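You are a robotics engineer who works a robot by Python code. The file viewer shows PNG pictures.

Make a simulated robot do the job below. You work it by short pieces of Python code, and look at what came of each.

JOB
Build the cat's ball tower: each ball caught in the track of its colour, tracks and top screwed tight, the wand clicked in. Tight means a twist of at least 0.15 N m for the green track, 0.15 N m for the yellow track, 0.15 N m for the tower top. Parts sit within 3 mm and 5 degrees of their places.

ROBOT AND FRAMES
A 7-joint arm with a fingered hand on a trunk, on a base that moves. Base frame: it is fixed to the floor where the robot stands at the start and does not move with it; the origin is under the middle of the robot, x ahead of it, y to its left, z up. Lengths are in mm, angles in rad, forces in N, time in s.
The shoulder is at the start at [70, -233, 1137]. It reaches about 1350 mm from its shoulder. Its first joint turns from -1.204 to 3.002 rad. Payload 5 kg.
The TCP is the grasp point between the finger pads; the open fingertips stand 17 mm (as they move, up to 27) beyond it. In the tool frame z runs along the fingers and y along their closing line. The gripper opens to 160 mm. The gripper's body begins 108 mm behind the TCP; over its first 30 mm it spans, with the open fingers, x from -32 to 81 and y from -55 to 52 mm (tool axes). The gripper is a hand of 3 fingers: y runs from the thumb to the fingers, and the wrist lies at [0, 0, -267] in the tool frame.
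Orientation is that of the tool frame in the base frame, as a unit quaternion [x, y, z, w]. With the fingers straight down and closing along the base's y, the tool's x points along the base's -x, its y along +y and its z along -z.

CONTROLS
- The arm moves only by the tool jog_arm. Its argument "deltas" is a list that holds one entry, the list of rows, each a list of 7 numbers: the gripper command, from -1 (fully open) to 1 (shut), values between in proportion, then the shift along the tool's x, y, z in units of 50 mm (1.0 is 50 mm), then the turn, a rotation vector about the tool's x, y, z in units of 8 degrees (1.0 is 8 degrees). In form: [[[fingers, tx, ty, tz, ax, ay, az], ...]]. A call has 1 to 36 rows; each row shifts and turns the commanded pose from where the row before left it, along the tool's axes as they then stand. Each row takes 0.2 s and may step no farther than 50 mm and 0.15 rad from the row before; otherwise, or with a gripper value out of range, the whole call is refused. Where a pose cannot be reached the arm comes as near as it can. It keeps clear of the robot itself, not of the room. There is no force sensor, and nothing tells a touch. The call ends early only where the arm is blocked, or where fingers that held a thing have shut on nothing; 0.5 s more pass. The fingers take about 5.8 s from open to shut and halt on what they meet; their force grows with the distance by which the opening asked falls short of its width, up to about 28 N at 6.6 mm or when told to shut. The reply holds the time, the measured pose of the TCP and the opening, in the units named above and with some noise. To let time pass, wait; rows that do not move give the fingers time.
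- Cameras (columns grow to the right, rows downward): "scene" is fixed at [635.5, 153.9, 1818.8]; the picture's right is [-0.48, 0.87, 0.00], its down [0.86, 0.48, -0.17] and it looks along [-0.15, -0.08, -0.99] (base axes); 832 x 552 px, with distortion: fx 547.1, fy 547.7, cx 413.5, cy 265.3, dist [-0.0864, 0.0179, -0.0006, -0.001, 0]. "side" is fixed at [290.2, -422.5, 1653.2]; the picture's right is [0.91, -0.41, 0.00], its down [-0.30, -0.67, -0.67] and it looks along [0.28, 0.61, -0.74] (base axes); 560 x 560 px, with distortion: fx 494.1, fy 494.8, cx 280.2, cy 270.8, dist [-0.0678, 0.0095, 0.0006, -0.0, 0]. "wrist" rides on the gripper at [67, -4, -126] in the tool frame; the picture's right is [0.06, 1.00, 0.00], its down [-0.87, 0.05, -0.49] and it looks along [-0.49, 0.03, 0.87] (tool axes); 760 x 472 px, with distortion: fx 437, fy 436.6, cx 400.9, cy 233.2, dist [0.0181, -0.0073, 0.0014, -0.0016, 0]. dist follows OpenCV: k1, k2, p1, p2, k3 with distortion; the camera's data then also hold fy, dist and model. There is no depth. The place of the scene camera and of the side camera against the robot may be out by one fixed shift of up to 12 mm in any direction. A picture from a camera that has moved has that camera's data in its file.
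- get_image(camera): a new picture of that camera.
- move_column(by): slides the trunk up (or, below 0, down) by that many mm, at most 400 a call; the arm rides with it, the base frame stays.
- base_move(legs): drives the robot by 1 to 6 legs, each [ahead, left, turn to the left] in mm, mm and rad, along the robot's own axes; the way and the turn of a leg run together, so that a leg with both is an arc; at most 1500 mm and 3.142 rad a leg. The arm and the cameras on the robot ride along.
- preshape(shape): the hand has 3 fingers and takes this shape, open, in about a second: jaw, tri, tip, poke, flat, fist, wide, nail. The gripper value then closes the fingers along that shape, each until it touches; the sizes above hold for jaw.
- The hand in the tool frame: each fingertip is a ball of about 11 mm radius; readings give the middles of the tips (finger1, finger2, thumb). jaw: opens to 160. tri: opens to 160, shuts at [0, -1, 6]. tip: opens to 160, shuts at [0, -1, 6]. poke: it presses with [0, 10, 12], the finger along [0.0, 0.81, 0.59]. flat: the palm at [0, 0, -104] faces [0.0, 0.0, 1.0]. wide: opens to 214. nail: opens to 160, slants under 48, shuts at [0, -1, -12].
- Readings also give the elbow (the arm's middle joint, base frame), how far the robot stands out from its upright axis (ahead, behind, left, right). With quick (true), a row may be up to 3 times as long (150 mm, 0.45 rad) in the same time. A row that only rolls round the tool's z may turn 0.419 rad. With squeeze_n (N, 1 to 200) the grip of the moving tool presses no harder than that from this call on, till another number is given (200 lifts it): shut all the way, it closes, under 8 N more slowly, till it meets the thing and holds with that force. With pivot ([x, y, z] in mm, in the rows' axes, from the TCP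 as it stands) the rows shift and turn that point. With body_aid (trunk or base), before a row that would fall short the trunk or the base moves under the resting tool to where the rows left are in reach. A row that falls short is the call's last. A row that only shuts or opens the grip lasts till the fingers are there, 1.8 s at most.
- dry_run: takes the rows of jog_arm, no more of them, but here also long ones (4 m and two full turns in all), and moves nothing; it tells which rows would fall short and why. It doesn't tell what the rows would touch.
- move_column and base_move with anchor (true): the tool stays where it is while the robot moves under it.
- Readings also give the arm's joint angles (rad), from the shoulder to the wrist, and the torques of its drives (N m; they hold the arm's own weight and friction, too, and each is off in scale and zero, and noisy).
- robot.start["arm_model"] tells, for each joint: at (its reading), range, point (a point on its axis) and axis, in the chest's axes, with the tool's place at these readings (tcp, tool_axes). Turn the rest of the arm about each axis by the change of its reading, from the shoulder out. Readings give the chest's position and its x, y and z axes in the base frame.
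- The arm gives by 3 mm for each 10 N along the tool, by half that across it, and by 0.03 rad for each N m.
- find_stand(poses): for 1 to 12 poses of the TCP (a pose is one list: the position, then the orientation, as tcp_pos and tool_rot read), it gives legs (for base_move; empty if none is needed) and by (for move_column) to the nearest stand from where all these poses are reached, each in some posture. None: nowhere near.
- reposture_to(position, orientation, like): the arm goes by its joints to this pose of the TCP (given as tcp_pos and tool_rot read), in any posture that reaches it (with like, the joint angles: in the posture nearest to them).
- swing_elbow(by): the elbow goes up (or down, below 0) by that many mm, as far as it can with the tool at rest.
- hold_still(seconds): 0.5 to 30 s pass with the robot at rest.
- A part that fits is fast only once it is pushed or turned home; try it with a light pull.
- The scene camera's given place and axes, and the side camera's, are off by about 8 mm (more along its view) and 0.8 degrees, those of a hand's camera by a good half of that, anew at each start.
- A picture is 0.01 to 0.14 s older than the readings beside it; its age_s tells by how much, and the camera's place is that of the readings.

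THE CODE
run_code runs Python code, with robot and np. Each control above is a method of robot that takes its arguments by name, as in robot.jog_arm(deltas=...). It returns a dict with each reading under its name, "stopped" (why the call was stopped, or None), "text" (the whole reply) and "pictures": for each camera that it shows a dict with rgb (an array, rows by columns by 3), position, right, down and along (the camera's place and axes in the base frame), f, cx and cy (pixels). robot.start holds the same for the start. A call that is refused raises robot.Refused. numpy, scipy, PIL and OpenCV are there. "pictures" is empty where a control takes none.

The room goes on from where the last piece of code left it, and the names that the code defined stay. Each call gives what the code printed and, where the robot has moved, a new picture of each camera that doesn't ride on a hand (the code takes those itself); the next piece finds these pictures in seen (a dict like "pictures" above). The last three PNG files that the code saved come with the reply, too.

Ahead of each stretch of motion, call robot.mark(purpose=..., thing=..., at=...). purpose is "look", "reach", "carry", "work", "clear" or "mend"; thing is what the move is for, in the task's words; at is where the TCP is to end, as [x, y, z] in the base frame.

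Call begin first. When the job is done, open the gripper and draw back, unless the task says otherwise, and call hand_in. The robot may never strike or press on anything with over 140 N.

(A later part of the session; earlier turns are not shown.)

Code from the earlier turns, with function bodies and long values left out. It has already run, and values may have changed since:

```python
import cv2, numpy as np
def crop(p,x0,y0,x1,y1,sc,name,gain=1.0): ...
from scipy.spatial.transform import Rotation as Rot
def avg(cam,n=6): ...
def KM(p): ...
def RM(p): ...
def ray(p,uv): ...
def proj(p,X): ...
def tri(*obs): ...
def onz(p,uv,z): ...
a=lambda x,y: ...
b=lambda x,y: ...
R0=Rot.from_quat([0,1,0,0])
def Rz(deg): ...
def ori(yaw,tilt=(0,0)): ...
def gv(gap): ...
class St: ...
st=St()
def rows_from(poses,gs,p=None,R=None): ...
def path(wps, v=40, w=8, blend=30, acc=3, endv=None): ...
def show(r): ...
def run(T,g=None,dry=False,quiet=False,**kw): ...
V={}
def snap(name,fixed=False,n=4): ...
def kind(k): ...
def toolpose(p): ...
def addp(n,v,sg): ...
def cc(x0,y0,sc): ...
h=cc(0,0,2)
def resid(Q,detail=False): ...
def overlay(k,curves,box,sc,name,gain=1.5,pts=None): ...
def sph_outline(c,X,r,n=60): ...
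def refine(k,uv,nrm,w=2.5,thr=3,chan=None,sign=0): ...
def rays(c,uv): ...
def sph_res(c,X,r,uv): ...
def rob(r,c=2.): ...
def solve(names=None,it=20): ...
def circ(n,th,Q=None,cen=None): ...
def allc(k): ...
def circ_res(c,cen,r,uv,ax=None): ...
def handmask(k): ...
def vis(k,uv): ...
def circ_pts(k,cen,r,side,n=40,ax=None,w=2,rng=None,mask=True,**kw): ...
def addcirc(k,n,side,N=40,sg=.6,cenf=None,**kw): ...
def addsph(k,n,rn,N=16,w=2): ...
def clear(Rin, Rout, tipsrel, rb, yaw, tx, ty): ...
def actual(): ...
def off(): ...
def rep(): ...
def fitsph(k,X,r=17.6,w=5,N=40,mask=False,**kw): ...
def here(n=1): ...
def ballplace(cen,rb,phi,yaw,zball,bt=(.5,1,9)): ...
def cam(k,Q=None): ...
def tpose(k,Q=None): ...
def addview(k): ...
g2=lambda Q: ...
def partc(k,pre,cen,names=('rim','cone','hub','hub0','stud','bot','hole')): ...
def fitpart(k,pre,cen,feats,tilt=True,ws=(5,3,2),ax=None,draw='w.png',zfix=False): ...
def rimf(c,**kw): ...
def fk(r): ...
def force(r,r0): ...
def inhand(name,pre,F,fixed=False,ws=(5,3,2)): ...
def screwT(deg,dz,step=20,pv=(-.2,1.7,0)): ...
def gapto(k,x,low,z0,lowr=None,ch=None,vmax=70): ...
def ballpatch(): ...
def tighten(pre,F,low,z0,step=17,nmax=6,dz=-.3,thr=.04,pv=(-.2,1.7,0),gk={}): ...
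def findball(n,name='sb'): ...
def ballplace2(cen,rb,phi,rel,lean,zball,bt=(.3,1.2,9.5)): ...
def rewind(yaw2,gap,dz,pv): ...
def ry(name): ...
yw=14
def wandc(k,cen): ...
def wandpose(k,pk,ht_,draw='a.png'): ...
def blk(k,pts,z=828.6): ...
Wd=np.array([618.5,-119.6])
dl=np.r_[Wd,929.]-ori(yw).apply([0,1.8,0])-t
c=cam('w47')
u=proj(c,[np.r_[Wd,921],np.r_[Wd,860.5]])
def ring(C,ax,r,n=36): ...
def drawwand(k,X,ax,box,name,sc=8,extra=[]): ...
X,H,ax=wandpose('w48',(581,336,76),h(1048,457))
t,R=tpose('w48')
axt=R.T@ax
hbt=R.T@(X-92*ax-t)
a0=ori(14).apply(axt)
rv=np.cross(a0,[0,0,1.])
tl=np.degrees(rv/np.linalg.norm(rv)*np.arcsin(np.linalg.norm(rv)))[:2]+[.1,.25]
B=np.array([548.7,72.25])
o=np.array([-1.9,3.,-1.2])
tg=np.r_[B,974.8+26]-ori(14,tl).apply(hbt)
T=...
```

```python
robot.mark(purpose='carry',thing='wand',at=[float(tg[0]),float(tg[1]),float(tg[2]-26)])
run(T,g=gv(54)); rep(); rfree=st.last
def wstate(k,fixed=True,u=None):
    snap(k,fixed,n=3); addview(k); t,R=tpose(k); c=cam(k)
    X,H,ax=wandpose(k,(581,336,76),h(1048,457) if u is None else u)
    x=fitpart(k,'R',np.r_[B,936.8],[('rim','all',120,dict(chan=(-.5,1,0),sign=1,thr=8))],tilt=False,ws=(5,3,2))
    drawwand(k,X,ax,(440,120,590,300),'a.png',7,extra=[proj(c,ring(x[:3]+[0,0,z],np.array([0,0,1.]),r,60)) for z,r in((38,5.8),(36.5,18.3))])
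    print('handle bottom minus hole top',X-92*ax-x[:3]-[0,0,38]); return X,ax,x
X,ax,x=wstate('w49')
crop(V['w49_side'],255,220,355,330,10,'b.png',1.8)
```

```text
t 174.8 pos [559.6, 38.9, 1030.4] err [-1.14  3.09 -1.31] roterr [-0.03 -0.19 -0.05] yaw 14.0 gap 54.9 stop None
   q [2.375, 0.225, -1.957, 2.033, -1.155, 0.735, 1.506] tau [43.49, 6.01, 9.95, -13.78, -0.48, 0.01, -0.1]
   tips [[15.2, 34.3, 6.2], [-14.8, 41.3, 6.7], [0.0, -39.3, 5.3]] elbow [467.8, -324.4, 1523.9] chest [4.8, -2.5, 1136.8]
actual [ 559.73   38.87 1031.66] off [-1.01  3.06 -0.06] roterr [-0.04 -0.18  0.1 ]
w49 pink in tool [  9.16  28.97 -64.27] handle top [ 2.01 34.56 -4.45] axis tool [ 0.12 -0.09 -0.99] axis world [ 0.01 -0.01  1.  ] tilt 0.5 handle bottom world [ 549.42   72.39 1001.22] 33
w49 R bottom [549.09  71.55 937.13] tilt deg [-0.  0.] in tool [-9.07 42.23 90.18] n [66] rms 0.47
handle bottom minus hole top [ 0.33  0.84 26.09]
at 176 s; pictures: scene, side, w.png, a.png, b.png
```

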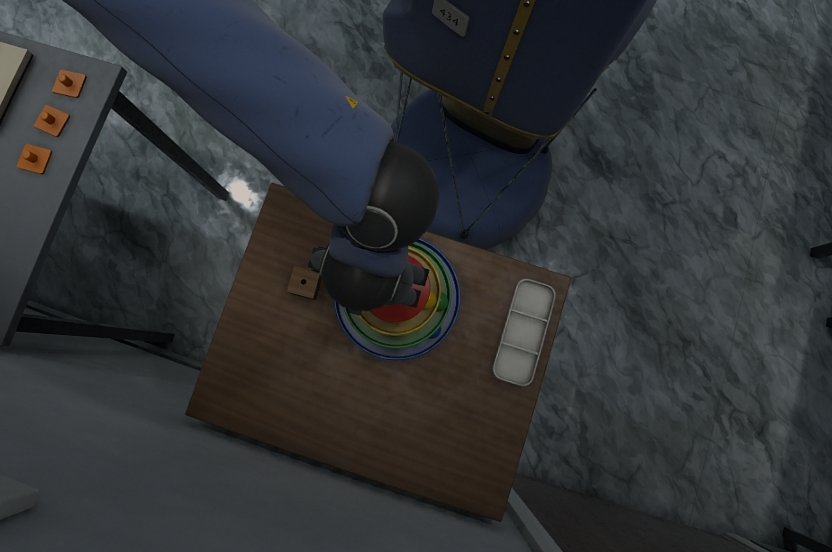

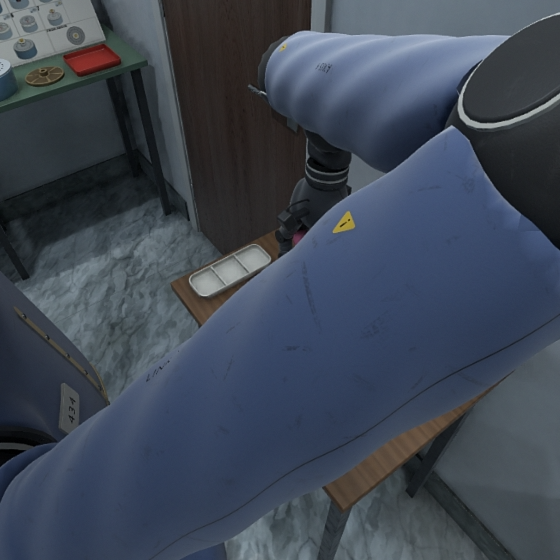

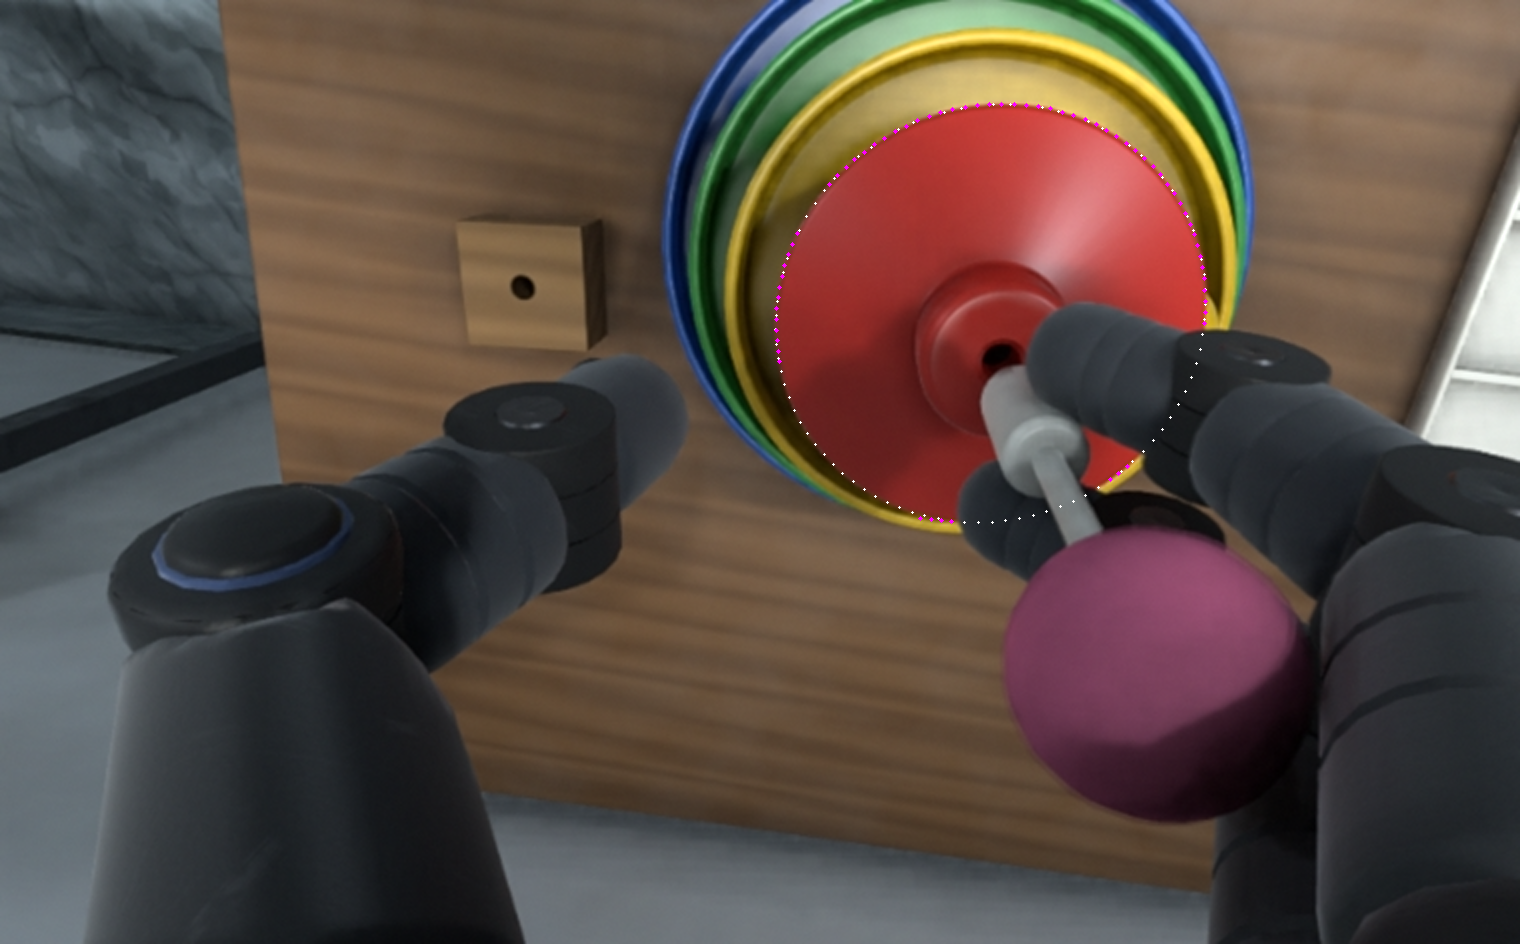

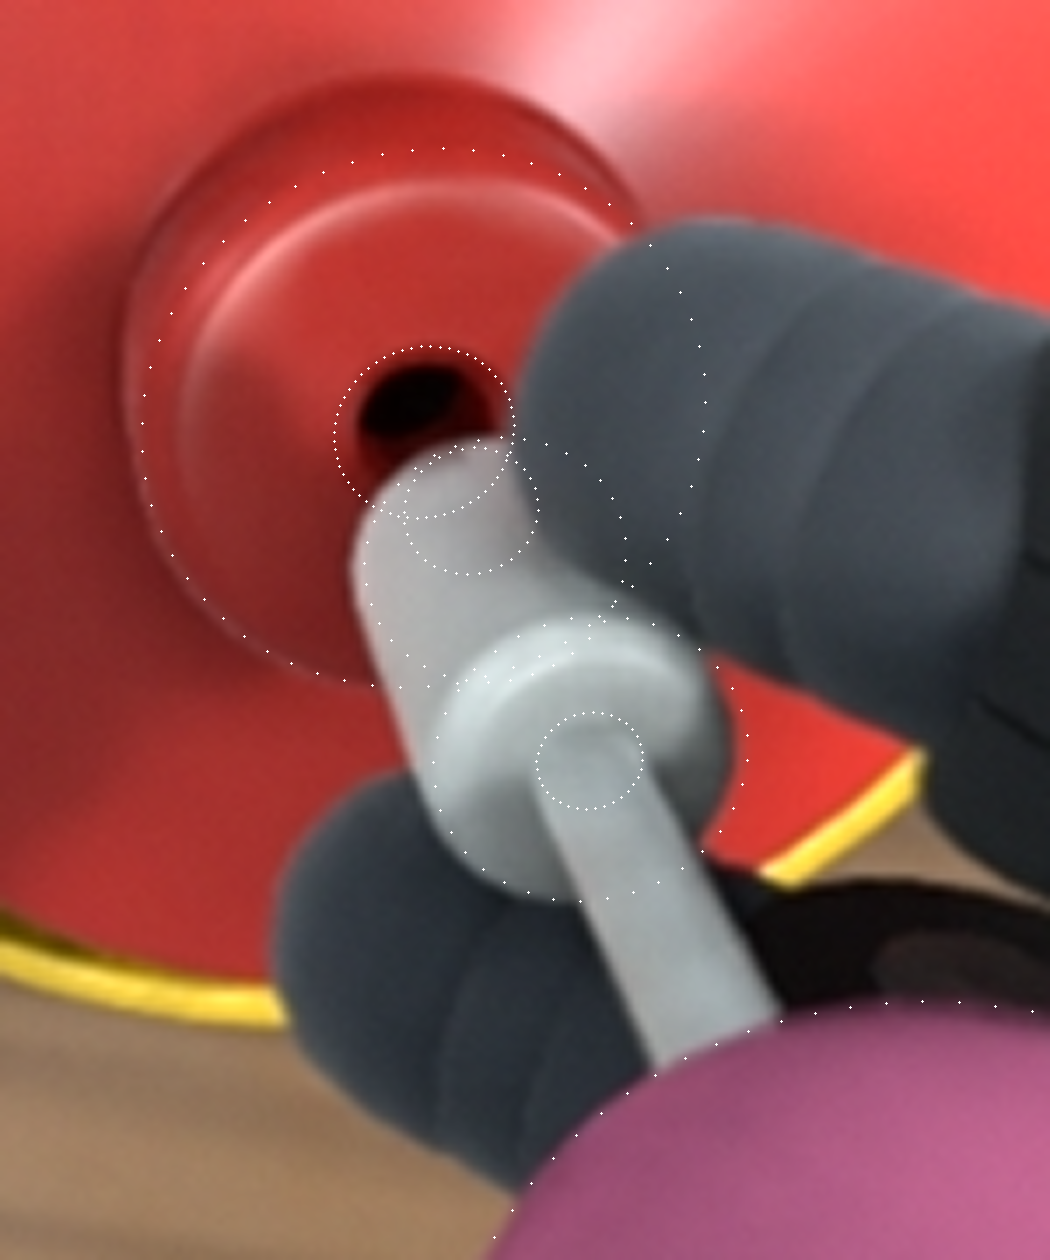

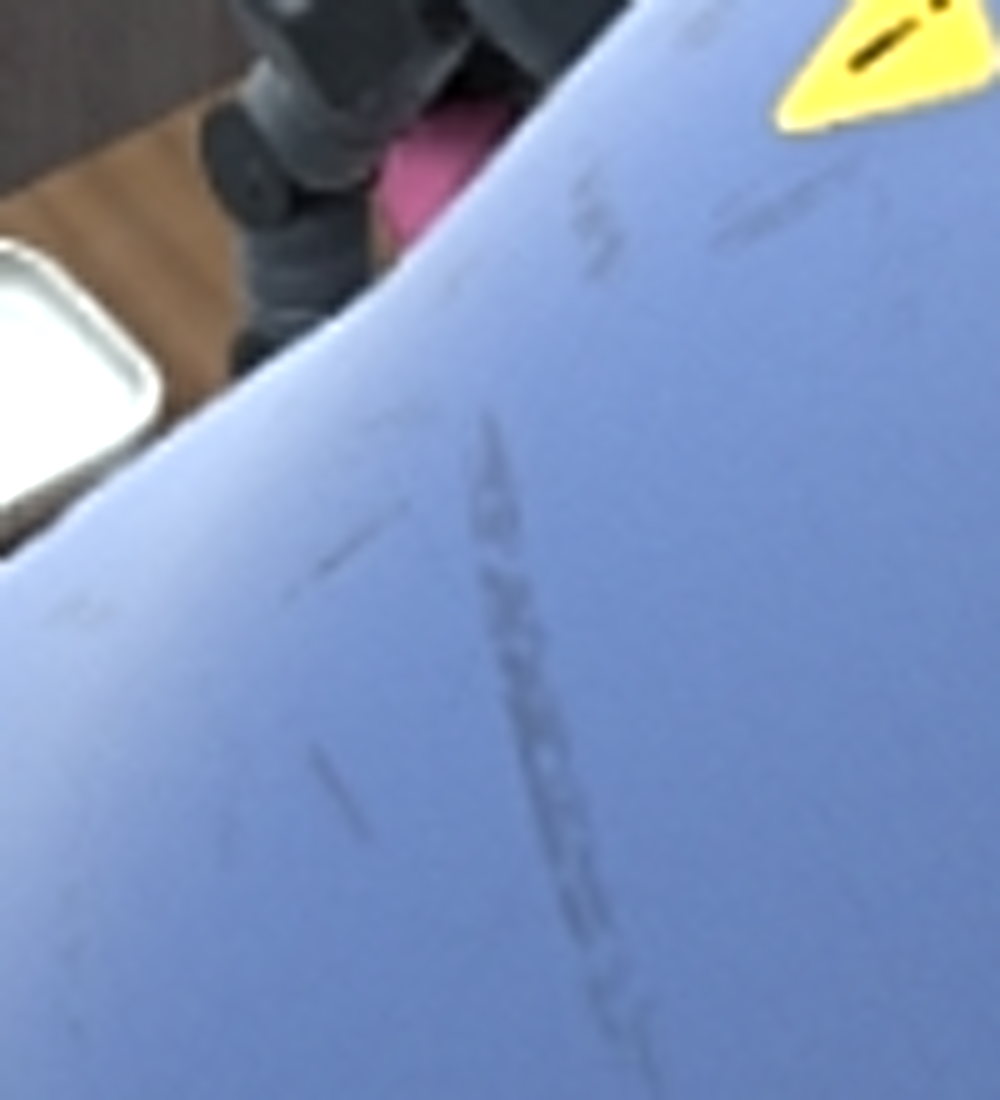

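```python
tl_=st.tilt.copy()
run(path([np.r_[st.p+[-.3,-.35,-8],14,tl_],np.r_[st.p+[-.3,-.35,-20],14,tl_]],v=4,acc=1),g=gv(54)); rep(); force(st.last,rfree)
X,ax,x=wstate('w50',False,h(1045,456))
```

```text
t 177.6 pos [559.7, 38.3, 1012.5] err [-0.74  2.84  0.79] roterr [-0.03 -0.19 -0.05] yaw 14.0 gap 54.0 stop None
   q [2.346, 0.225, -1.962, 2.047, -1.147, 0.698, 1.522] tau [44.34, 4.78, 10.24, -12.58, -0.63, 0.09, -0.17]
   tips [[16.0, 38.3, 7.4], [-14.7, 37.4, 6.5], [0.0, -39.3, 5.3]] elbow [478.5, -324.3, 1514.5] chest [4.9, -2.6, 1136.7]
actual [ 558.91   38.11 1010.45] off [-1.53  2.65 -1.26] roterr [ 0.03 -0.17  0.06]
   force on hand [0.47 0.65 0.04] Mz -0.07
Traceback (most recent call last):
  File "code62", line 6, in wandpose
    X=least_squares(lambda x:sph_res(c,x,14.9,e),X,loss='cauchy',f_scale=.7).x
      ~~~~~~~~~~~~~^^^^^^^^^^^^^^^^^^^^^^^^^^^^^^^^^^^^^^^^^^^^^^^^^^^^^^^^^
  File "code62", line 6, in <lambda>
    X=least_squares(lambda x:sph_res(c,x,14.9,e),X,loss='cauchy',f_scale=.7).x
                             ~~~~~~~^^^^^^^^^^^^
  File "code9", line 21, in sph_res
    d=X-c['position']; L=np.linalg.norm(d); return (np.arccos(np.clip(rays(c,uv)@d/L,-1,1))-np.arcsin(r/L))*c['f']
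                                                                      ~~~~^^^^^^
  File "code9", line 18, in rays
    n=cv2.undistortPoints(np.array(uv,float).reshape(-1,1,2),KM(c),np.array(c['dist'],float))[:,0]
      ~~~~~~~~~~~~~~~~~~~^^^^^^^^^^^^^^^^^^^^^^^^^^^^^^^^^^^^^^^^^^^^^^^^^^^^^^^^^^^^^^^^^^^^
cv2.error: OpenCV(4.12.0) /io/opencv/modules/calib3d/src/undistort.dispatch.cpp:347: error: (-215:Assertion failed) CV_IS_MAT(_src) && CV_IS_MAT(_dst) && (_src->rows == 1 || _src->cols == 1) && (_dst->rows == 1 || _dst->cols == 1) && _src->cols + _src->rows - 1 == _dst->rows + _dst->cols - 1 && (CV_MAT_TYPE(_src->type) == CV_32FC2 || CV_MAT_TYPE(_src->type) == CV_64FC2) && (CV_MAT_TYPE(_dst->type) == CV_32FC2 || CV_MAT_TYPE(_dst->type) == CV_64FC2) in function 'cvUndistortPointsInternal'
at 178 s; pictures: scene, side, w.png
```

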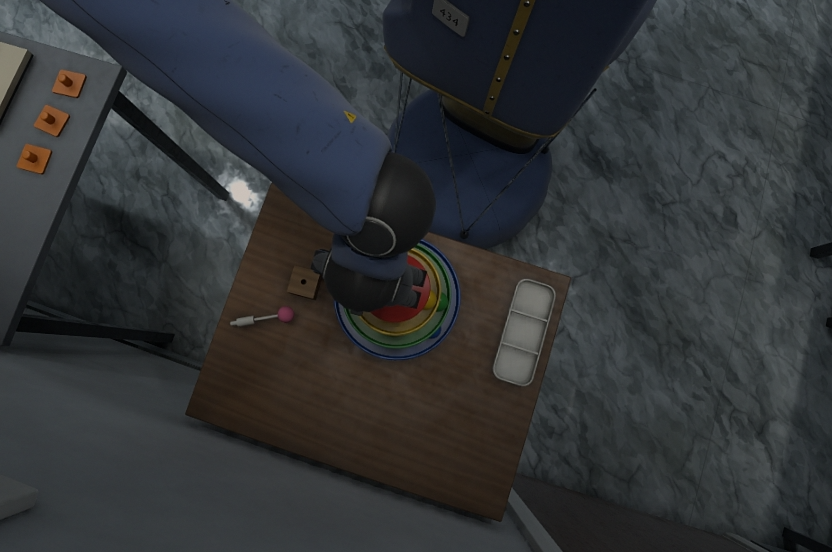

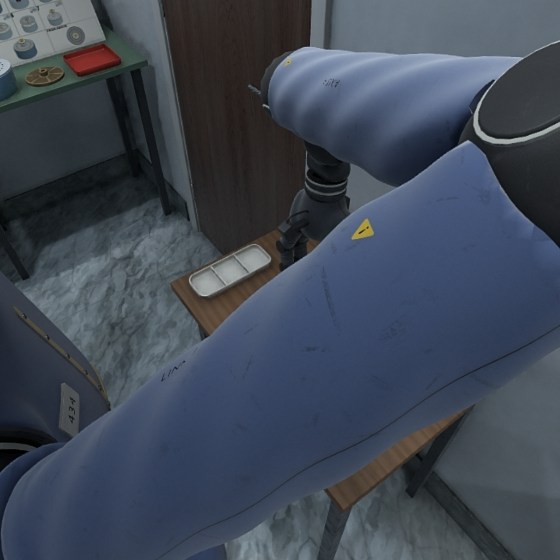

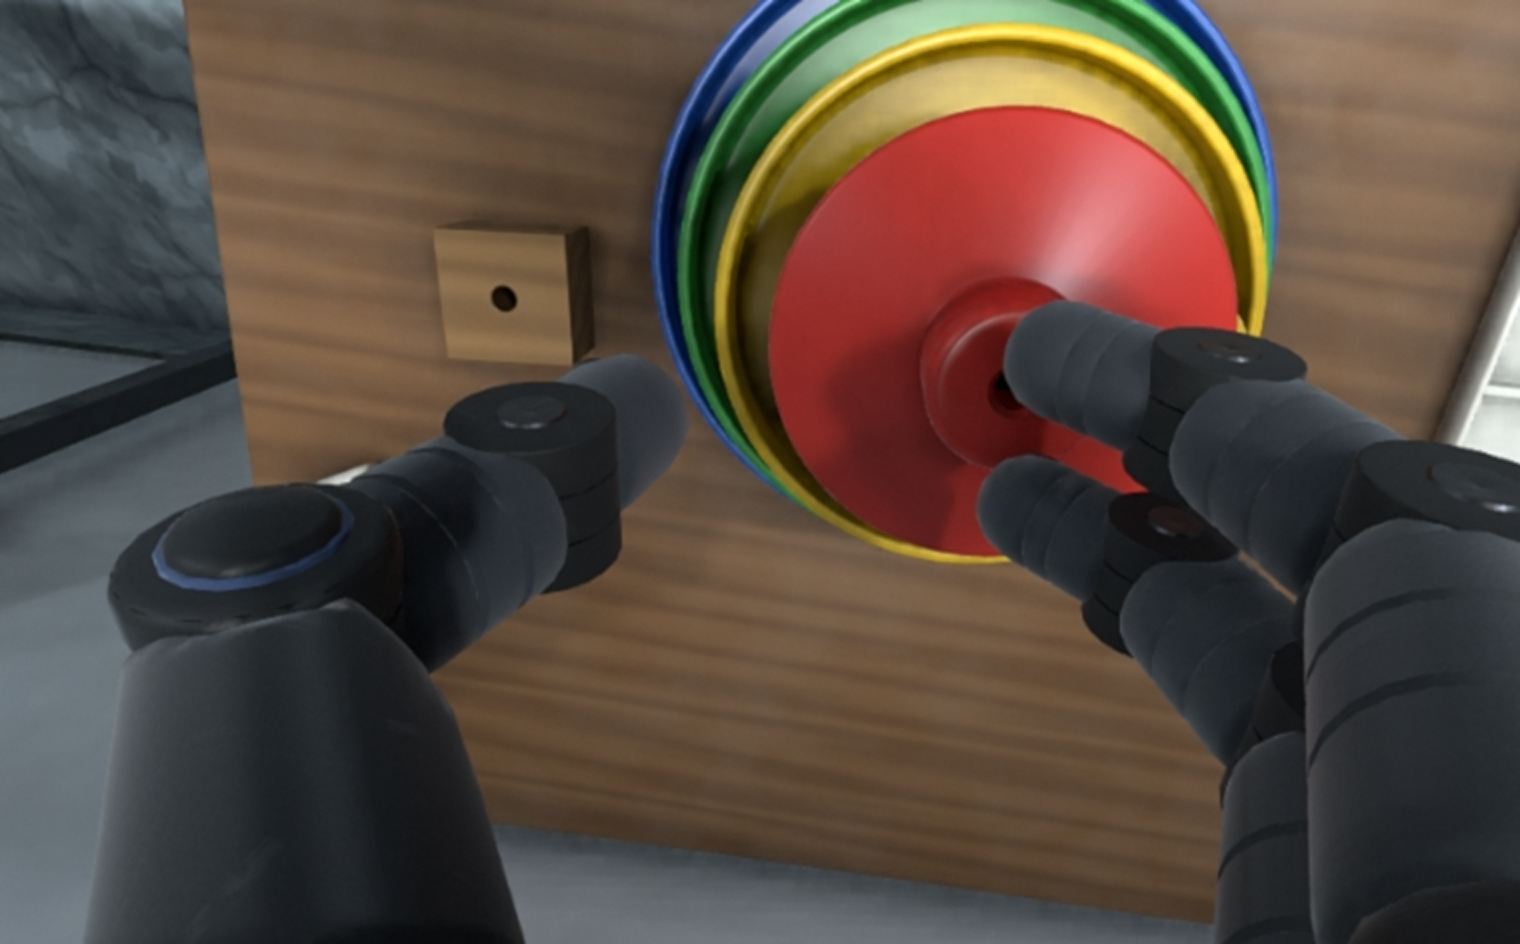

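```python
V['f_scene']=avg('scene',8); crop(V['f_scene'],215,250,345,345,10,'a.png',2)
print(st.last['text'])
```

```text
time: 177.6
tcp_pos: [559.7, 38.3, 1012.5]
tool_rot: [-0.121, 0.99, -0.05, -0.056]
finger_gap: 54.0
shape: jaw
fingertips: [[16.0, 38.3, 7.4], [-14.7, 37.4, 6.5], [0.0, -39.3, 5.3]]
joint angles: [2.346, 0.225, -1.962, 2.047, -1.147, 0.698, 1.522]
joint torques: [44.34, 4.78, 10.24, -12.58, -0.63, 0.09, -0.17]
elbow: [478.5, -324.3, 1514.5]
joints allow a turn about the tool's z of: [1.396, -4.712]
trunk travel left (down, up): [-527.0, 413.0]
robot x, y, heading: [-0.6, -0.0, 0.008]
stands out: [643.0, 280.0, 280.0, 416.0]
chest position: [4.9, -2.6, 1136.7]
chest axes: [[1.0, 0.0, -0.004], [0.0, 1.0, 0.002], [0.004, -0.002, 1.0]]
at 178 s; pictures: a.png
```

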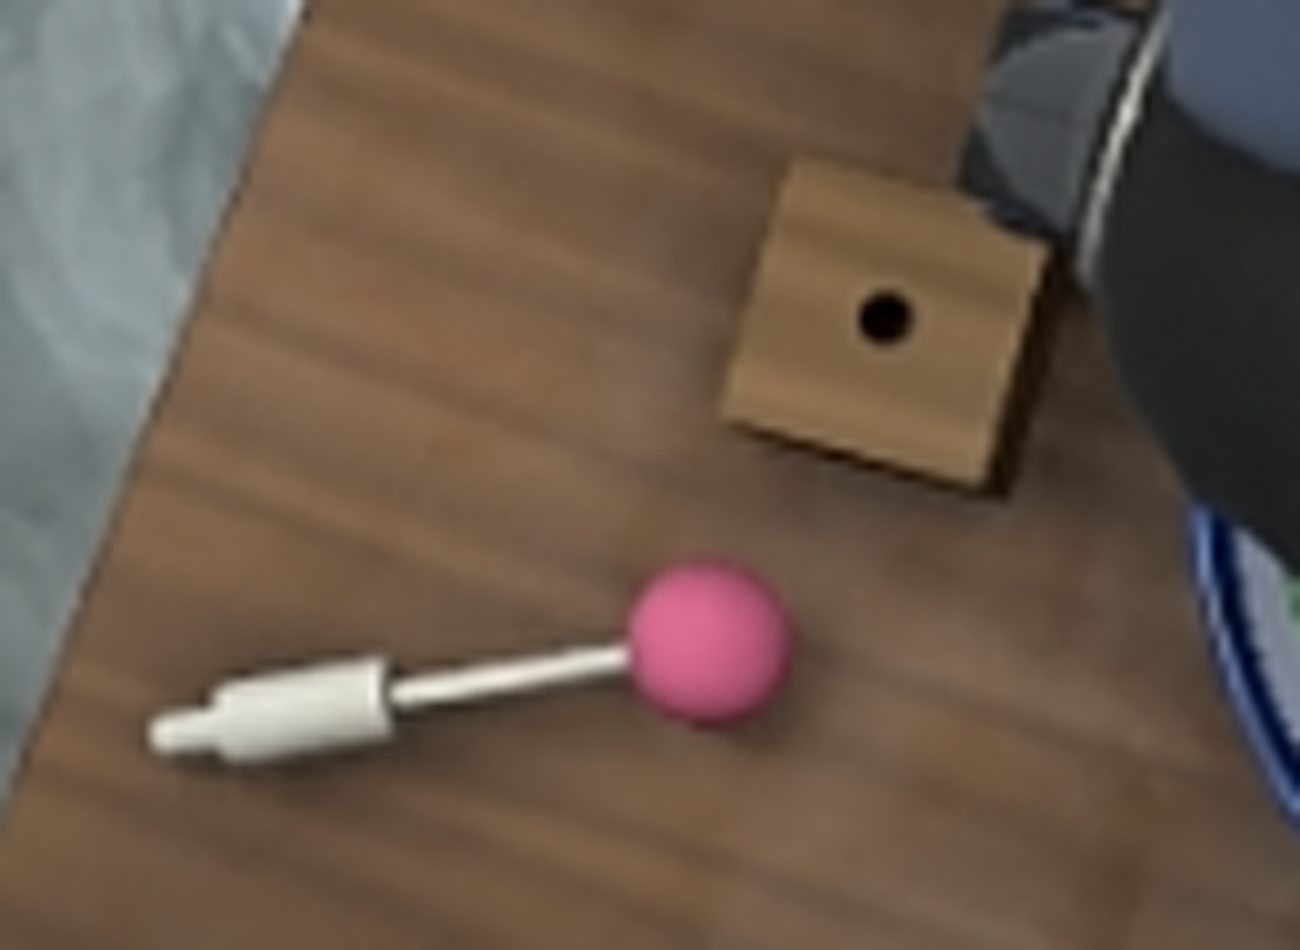

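```python
f_=cc(215,250,10); c=cam('f_scene')
PK=onz(c,f_(708,641),813.6); PG=onz(c,f_(148,738),805.2); BL=onz(c,f_(886,317),828.6); wdir=(PG-PK)/np.linalg.norm(PG-PK)
print(PK,PG,np.linalg.norm(PG-PK),np.degrees(np.arctan2(wdir[1],wdir[0])),BL,[onz(c,f_(*u),828.6)[:2] for u in((793,157),(722,416),(982,487),(1050,245))])
waz=np.degrees(np.arctan2(wdir[1],wdir[0]))
def dry(poses):
    r=robot.dry_run(deltas=[rows_from(poses,[0.]*len(poses))]); return r['text']
def hor(az,pitch=85.3,roll=0): # tool z toward azimuth az, wand (tool -x) down
    return Rz(az-180)*Rot.from_euler('y',pitch,degrees=True)*Rz(roll)*R0
print(hor(90).as_matrix())
for az in(30,50,70,90,110,129):
    ps=[(np.r_[PK[:2],1000],ori(waz)),(np.r_[PK[:2],820],ori(waz)),(np.r_[PK[:2],960],ori(waz))]
    for f in np.linspace(0,1,7)[1:]:
        ps.append((np.r_[PK[:2],960]*(1-f)+np.r_[B,1100]*f,hor((waz+180)*(1-f)+az*f,85.3*f)))
    ps.append((np.r_[B,1060],hor(az)))
    print(az,dry(ps))
```

```text
[676.85 -88.05 813.6 ] [ 743.89 -171.13  805.2 ] 107.08085214992317 -51.09604226790007 [610.28 -86.88 828.6 ] [array([ 593.58, -116.94]), array([ 640.35, -103.43]), array([628.11, -55.75]), array([584.35, -67.73])]
[[ 0.    1.   -0.  ]
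 [ 0.08  0.    1.  ]
 [ 1.   -0.   -0.08]]
30 would fall short: row 6, 7, 8, 9, 10 (row 6: joint 5, 7 at its end (1 is at the shoulder); short by 32.0 mm and 0.279 rad; the last pose is in reach with the trunk moved by 250.0 mm; with body_aid the robot looks for a place from which the rows are in reach)
fingertips at the last pose, as now bent (base frame): [[572.0, 47.0, 1073.0], [570.0, 45.0, 1044.0], [531.0, 112.0, 1058.0]]
50 would fall short: row 6, 7, 8, 9, 10 (row 6: joint 5, 7 at its end (1 is at the shoulder); short by 10.0 mm and 0.087 rad; the last pose is in reach with the trunk moved by 200.0 mm; with body_aid the robot looks for a place from which the rows are in reach)
fingertips at the last pose, as now bent (base frame): [[581.0, 57.0, 1073.0], [579.0, 55.0, 1044.0], [520.0, 104.0, 1058.0]]
70 would fall short: row 7, 8, 9, 10 (row 7: joint 5, 7 at its end (1 is at the shoulder); short by 15.0 mm and 0.105 rad; the last pose is in reach with the trunk moved by 100.0 mm; with body_aid the robot looks for a place from which the rows are in reach)
fingertips at the last pose, as now bent (base frame): [[585.0, 70.0, 1073.0], [584.0, 68.0, 1044.0], [512.0, 94.0, 1058.0]]
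90 every row is in reach
fingertips at the last pose, as now bent (base frame): [[584.0, 84.0, 1073.0], [585.0, 81.0, 1044.0], [508.0, 81.0, 1058.0]]
110 every row is in reach
fingertips at the last pose, as now bent (base frame): [[579.0, 96.0, 1073.0], [580.0, 94.0, 1043.0], [508.0, 67.0, 1058.0]]
129 every row is in reach
fingertips at the last pose, as now bent (base frame): [[571.0, 106.0, 1073.0], [573.0, 104.0, 1043.0], [513.0, 55.0, 1058.0]]
at 178 s; pictures: scene, side
```

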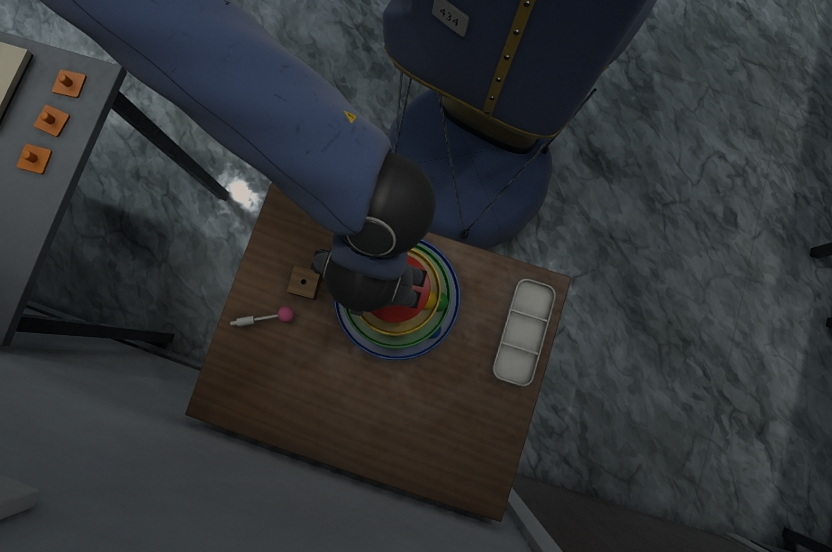

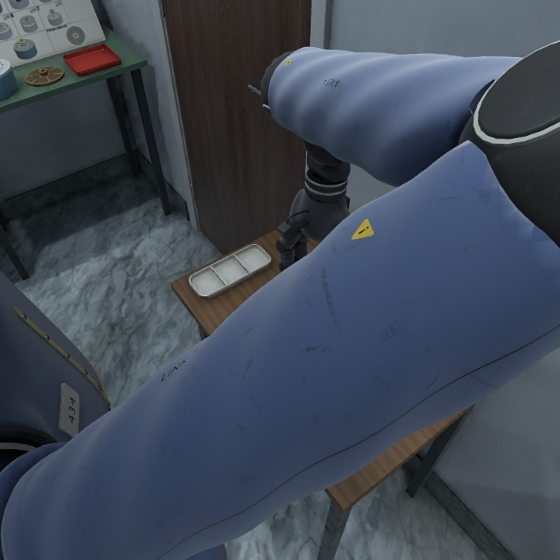

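```python
o=np.array([-2.2,2.5,-.6]); tg=np.r_[BL[:2],823.5]
T=path([np.r_[(tg-o)[:2]+[0,2],1008,-62,0,0],np.r_[(tg-o)[:2],950,-74,0,0],np.r_[(tg-o)[:2],868,-74,0,0]],v=28,w=8.3,blend=22,acc=2)
r=run(np.r_[T,[np.r_[tg-o,-74,0,0]]],dry=True)
if 'every row' in r['text']:
    robot.mark(purpose='mend',thing="wand's block",at=list(map(float,tg)))
    run(T,g=gv(68)); rep(); snap('w51',n=2); addview('w51')
    overlay('w51',[proj(cam('w51'),ring(BL,np.array([0,0,1.]),5)),sph_outline(cam('w51'),PK,14.9)],(0,0,760,472),2,'w.png')
```

```text
18 every row is in reach
fingertips at the last pose, as now bent (base frame): [[643.0, -62.0, 817.0], [651.0, -91.0, 817.0], [573.0, -98.0, 819.0]]
t 182.3 pos [610.0, -87.9, 866.9] err [-2.48  1.48 -1.1 ] roterr [0.   0.   0.01] yaw -74.0 gap 67.2 stop None
   q [2.121, 0.501, -2.051, 2.176, -1.143, 0.279, 2.911] tau [48.13, -4.15, 12.35, -7.34, -0.24, -0.25, -0.08]
   tips [[15.1, 45.0, 7.3], [-14.2, 43.1, 7.2], [-0.3, -45.1, 5.1]] elbow [515.7, -473.4, 1389.0] chest [4.6, -3.7, 1136.1]
actual [610.76 -87.02 867.67] off [-1.72  2.35 -0.33] roterr [ 0.04 -0.03  0.14]
at 182 s; pictures: scene, side, w.png
```

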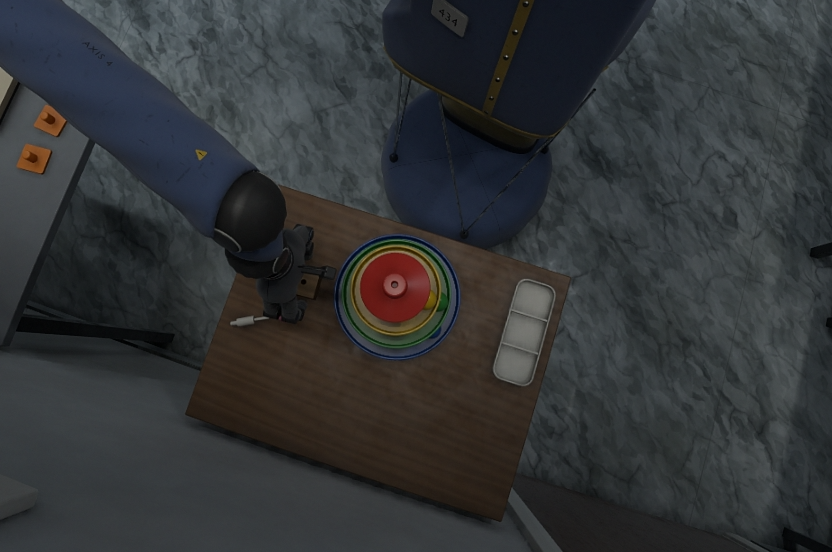

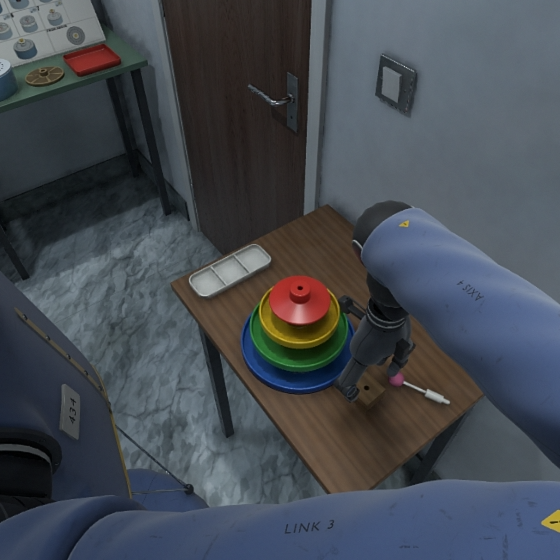

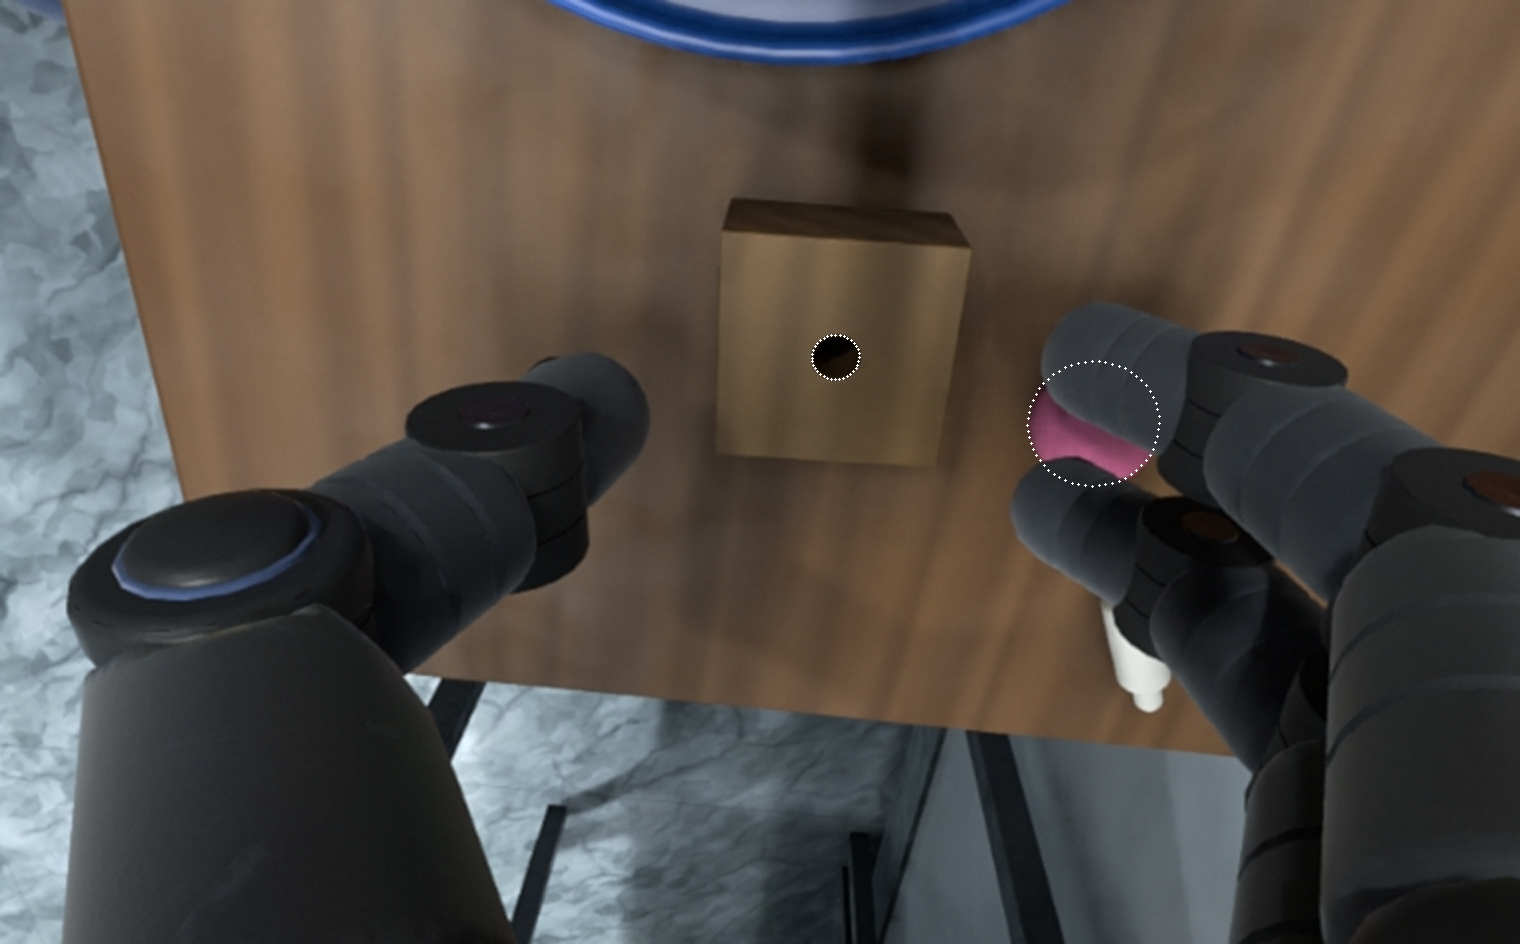

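```python
t,R=tpose('w51'); dl=np.r_[BL[:2],798.6+30.5]-ori(-74).apply([0,3.0,0])-t; print(dl)
T=path([np.r_[st.p+dl*[1,1,.25],-74],np.r_[st.p+dl,-74]],v=12,acc=2,blend=5)
run(T,g=gv(60)); rep()
run(here(),g=1,squeeze_n=10); snap('w52',n=2); addview('w52')
p=avg('side',2); crop(p,330,340,470,430,8,'b.png',1.6)
```

```text
[ -2.98  -0.24 -38.19]
t 183.7 pos [606.5, -87.5, 828.6] err [-3.    2.12 -1.21] roterr [0.   0.   0.01] yaw -74.0 gap 59.0 stop None
   q [2.068, 0.492, -2.079, 2.182, -1.119, 0.211, 2.916] tau [49.53, -3.4, 12.36, -5.92, -0.17, -0.27, -0.12]
   tips [[15.3, 40.7, 7.0], [-15.1, 39.6, 6.8], [-0.3, -42.2, 5.3]] elbow [525.1, -466.1, 1367.6] chest [5.0, -3.7, 1137.3]
actual [608.03 -87.13 830.43] off [-1.47  2.49  0.62] roterr [-0.01  0.19  0.12]
t 184.9 pos [606.6, -87.6, 828.7] err [-2.9   2.02 -1.11] roterr [0.   0.   0.01] yaw -74.0 gap 46.5 stop None
   q [2.068, 0.492, -2.079, 2.182, -1.119, 0.211, 2.916] tau [48.74, -4.39, 12.45, -6.12, -0.2, -0.15, -0.14]
   tips [[14.9, 35.0, 6.3], [-15.1, 32.9, 5.4], [0.1, -34.7, 4.8]] elbow [526.4, -468.4, 1368.0] chest [5.0, -3.7, 1137.2]
at 185 s; pictures: scene, side, w.png, b.png
```

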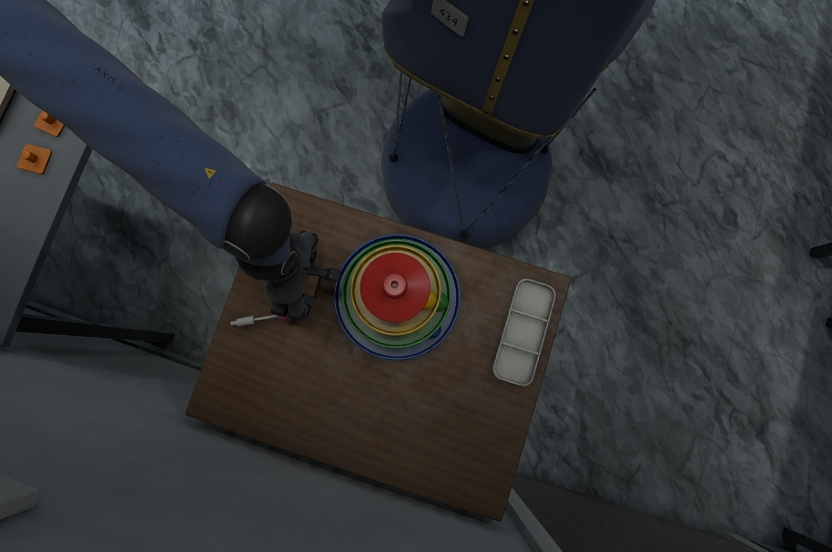

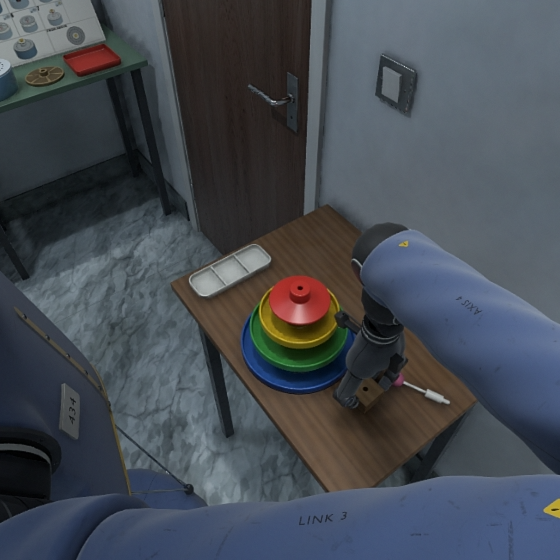

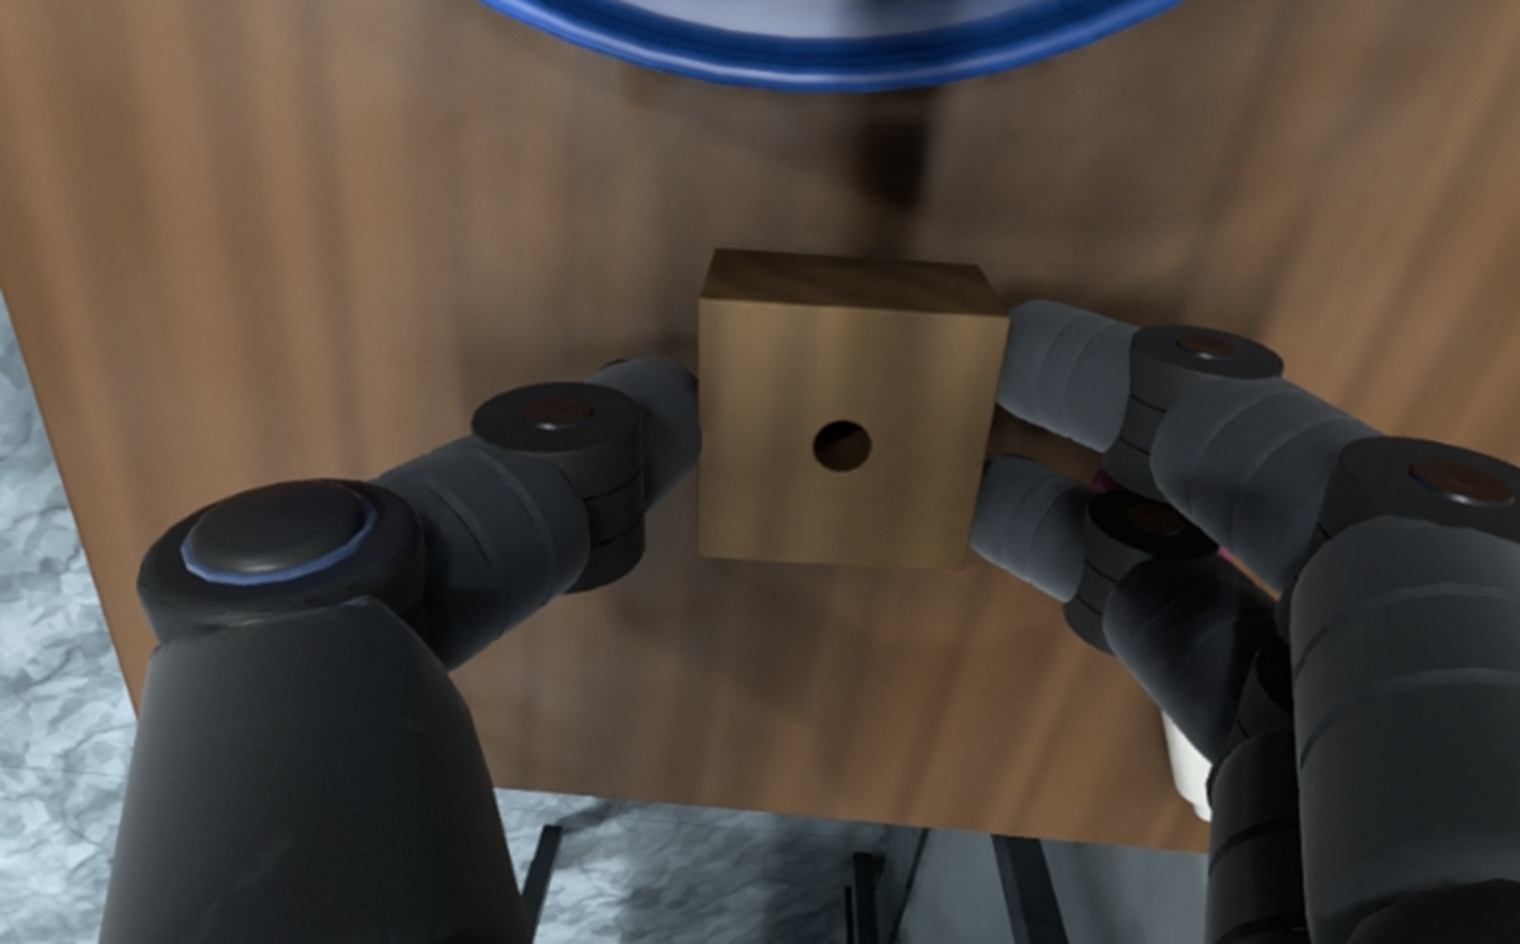

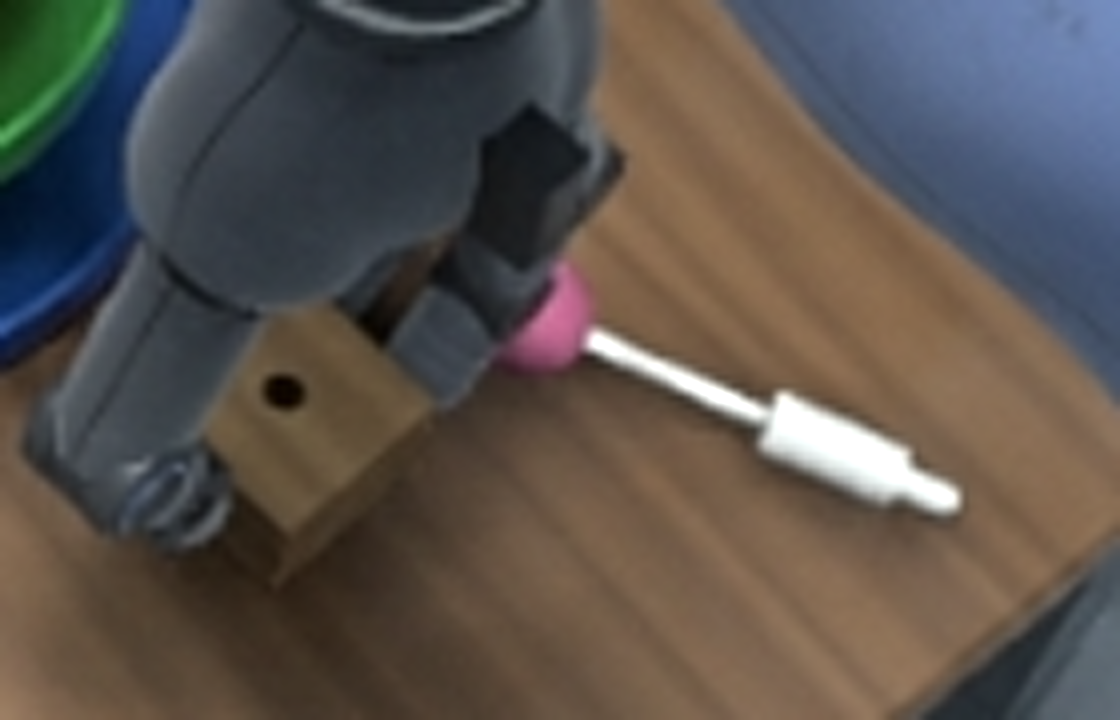

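```python
o=np.array([-2.2,2.3,-.4]); z0=st.p[2]; tg=np.array([614,-155.])-o[:2]
robot.mark(purpose='mend',thing="wand's block",at=[614.,-155.,829.5])
run(path([np.r_[st.p[:2]+[-1,-2],z0+14,-74],np.r_[tg,z0+14,-52],np.r_[tg,z0+.2,-52]],v=14,blend=10,acc=2),g=1)
if not st.last['stopped'] and st.last['finger_gap']>40:
    run(here(),g=gv(62))
    tg=np.r_[PK[:2],820]-ori(waz).apply([0,2.5,0])
    robot.mark(purpose='mend',thing='wand',at=list(map(float,tg)))
    T=path([np.r_[st.p[:2],872,-52],np.r_[(tg-o)[:2],870,waz],np.r_[(tg-o)[:2],853,waz]],v=18,blend=14,acc=2); print(T[:,:3])
    run(T,g=[gv(62)]*4+[gv(40)]*(len(T)-4)); rep(); snap('w53',n=3); addview('w53')
    X=fitsph('w53',PK,r=14.9,chan=(-1,1.4,-.4),sign=1)
    drawwand('w53',PK,-wdir,(330,130,530,440),'a.png',4)
```

```text
t 187.4 pos [614.7, -155.7, 829.4] err [-1.5   1.6  -0.61] roterr [-0.05 -0.1   0.05] yaw -52.0 gap 46.5 stop None
   q [2.115, 0.602, -2.154, 2.201, -1.115, 0.206, 2.424] tau [46.79, -7.75, 12.17, -6.6, -0.21, -0.06, -0.03]
   tips [[14.9, 35.0, 6.3], [-15.1, 32.9, 5.4], [0.1, -34.7, 4.8]] elbow [491.8, -523.3, 1367.5] chest [5.0, -3.3, 1135.6]
t 188.5 pos [614.7, -155.6, 829.6] err [-1.5   1.7  -0.41] roterr [-0.05 -0.1   0.05] yaw -52.0 gap 61.1 stop None
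   q [2.115, 0.602, -2.154, 2.201, -1.115, 0.208, 2.424] tau [46.78, -7.74, 12.11, -6.21, -0.24, -0.12, -0.1]
   tips [[15.4, 41.2, 6.5], [-14.1, 41.3, 6.2], [0.0, -41.5, 5.0]] elbow [491.8, -523.3, 1367.5] chest [4.9, -3.4, 1135.6]
[[ 616.2  -157.3   835.8 ]
 [ 616.2  -157.3   847.39]
 [ 616.94 -156.51  864.64]
 [ 626.81 -145.91  871.65]
 [ 638.65 -133.2   871.26]
 [ 650.49 -120.49  870.87]
 [ 662.33 -107.78  870.49]
 [ 674.01  -95.24  868.52]
 [ 677.1   -91.92  858.79]
 [ 677.1   -91.92  853.  ]]
t 191.0 pos [674.2, -89.7, 852.8] err [-2.9   2.22 -0.2 ] roterr [ 0.    0.   -0.34] yaw -51.1 gap 40.7 stop None
   q [2.098, 0.468, -2.107, 2.026, -1.122, 0.297, 2.398] tau [50.34, -3.39, 12.52, -8.47, -0.21, -0.19, -0.13]
   tips [[14.7, 30.3, 5.5], [-14.6, 30.0, 6.0], [0.5, -32.1, 5.1]] elbow [523.0, -458.0, 1380.0] chest [5.3, -2.8, 1135.4]
actual [675.61 -88.36 852.33] off [-1.49  3.57 -0.67] roterr [-0.03  0.13 -0.17]
sphere [676.77 -87.37 814.43] in tool [ 0.    1.6  37.89] 40 0.17226548292702287
at 191 s; pictures: scene, side, w.png, a.png
```

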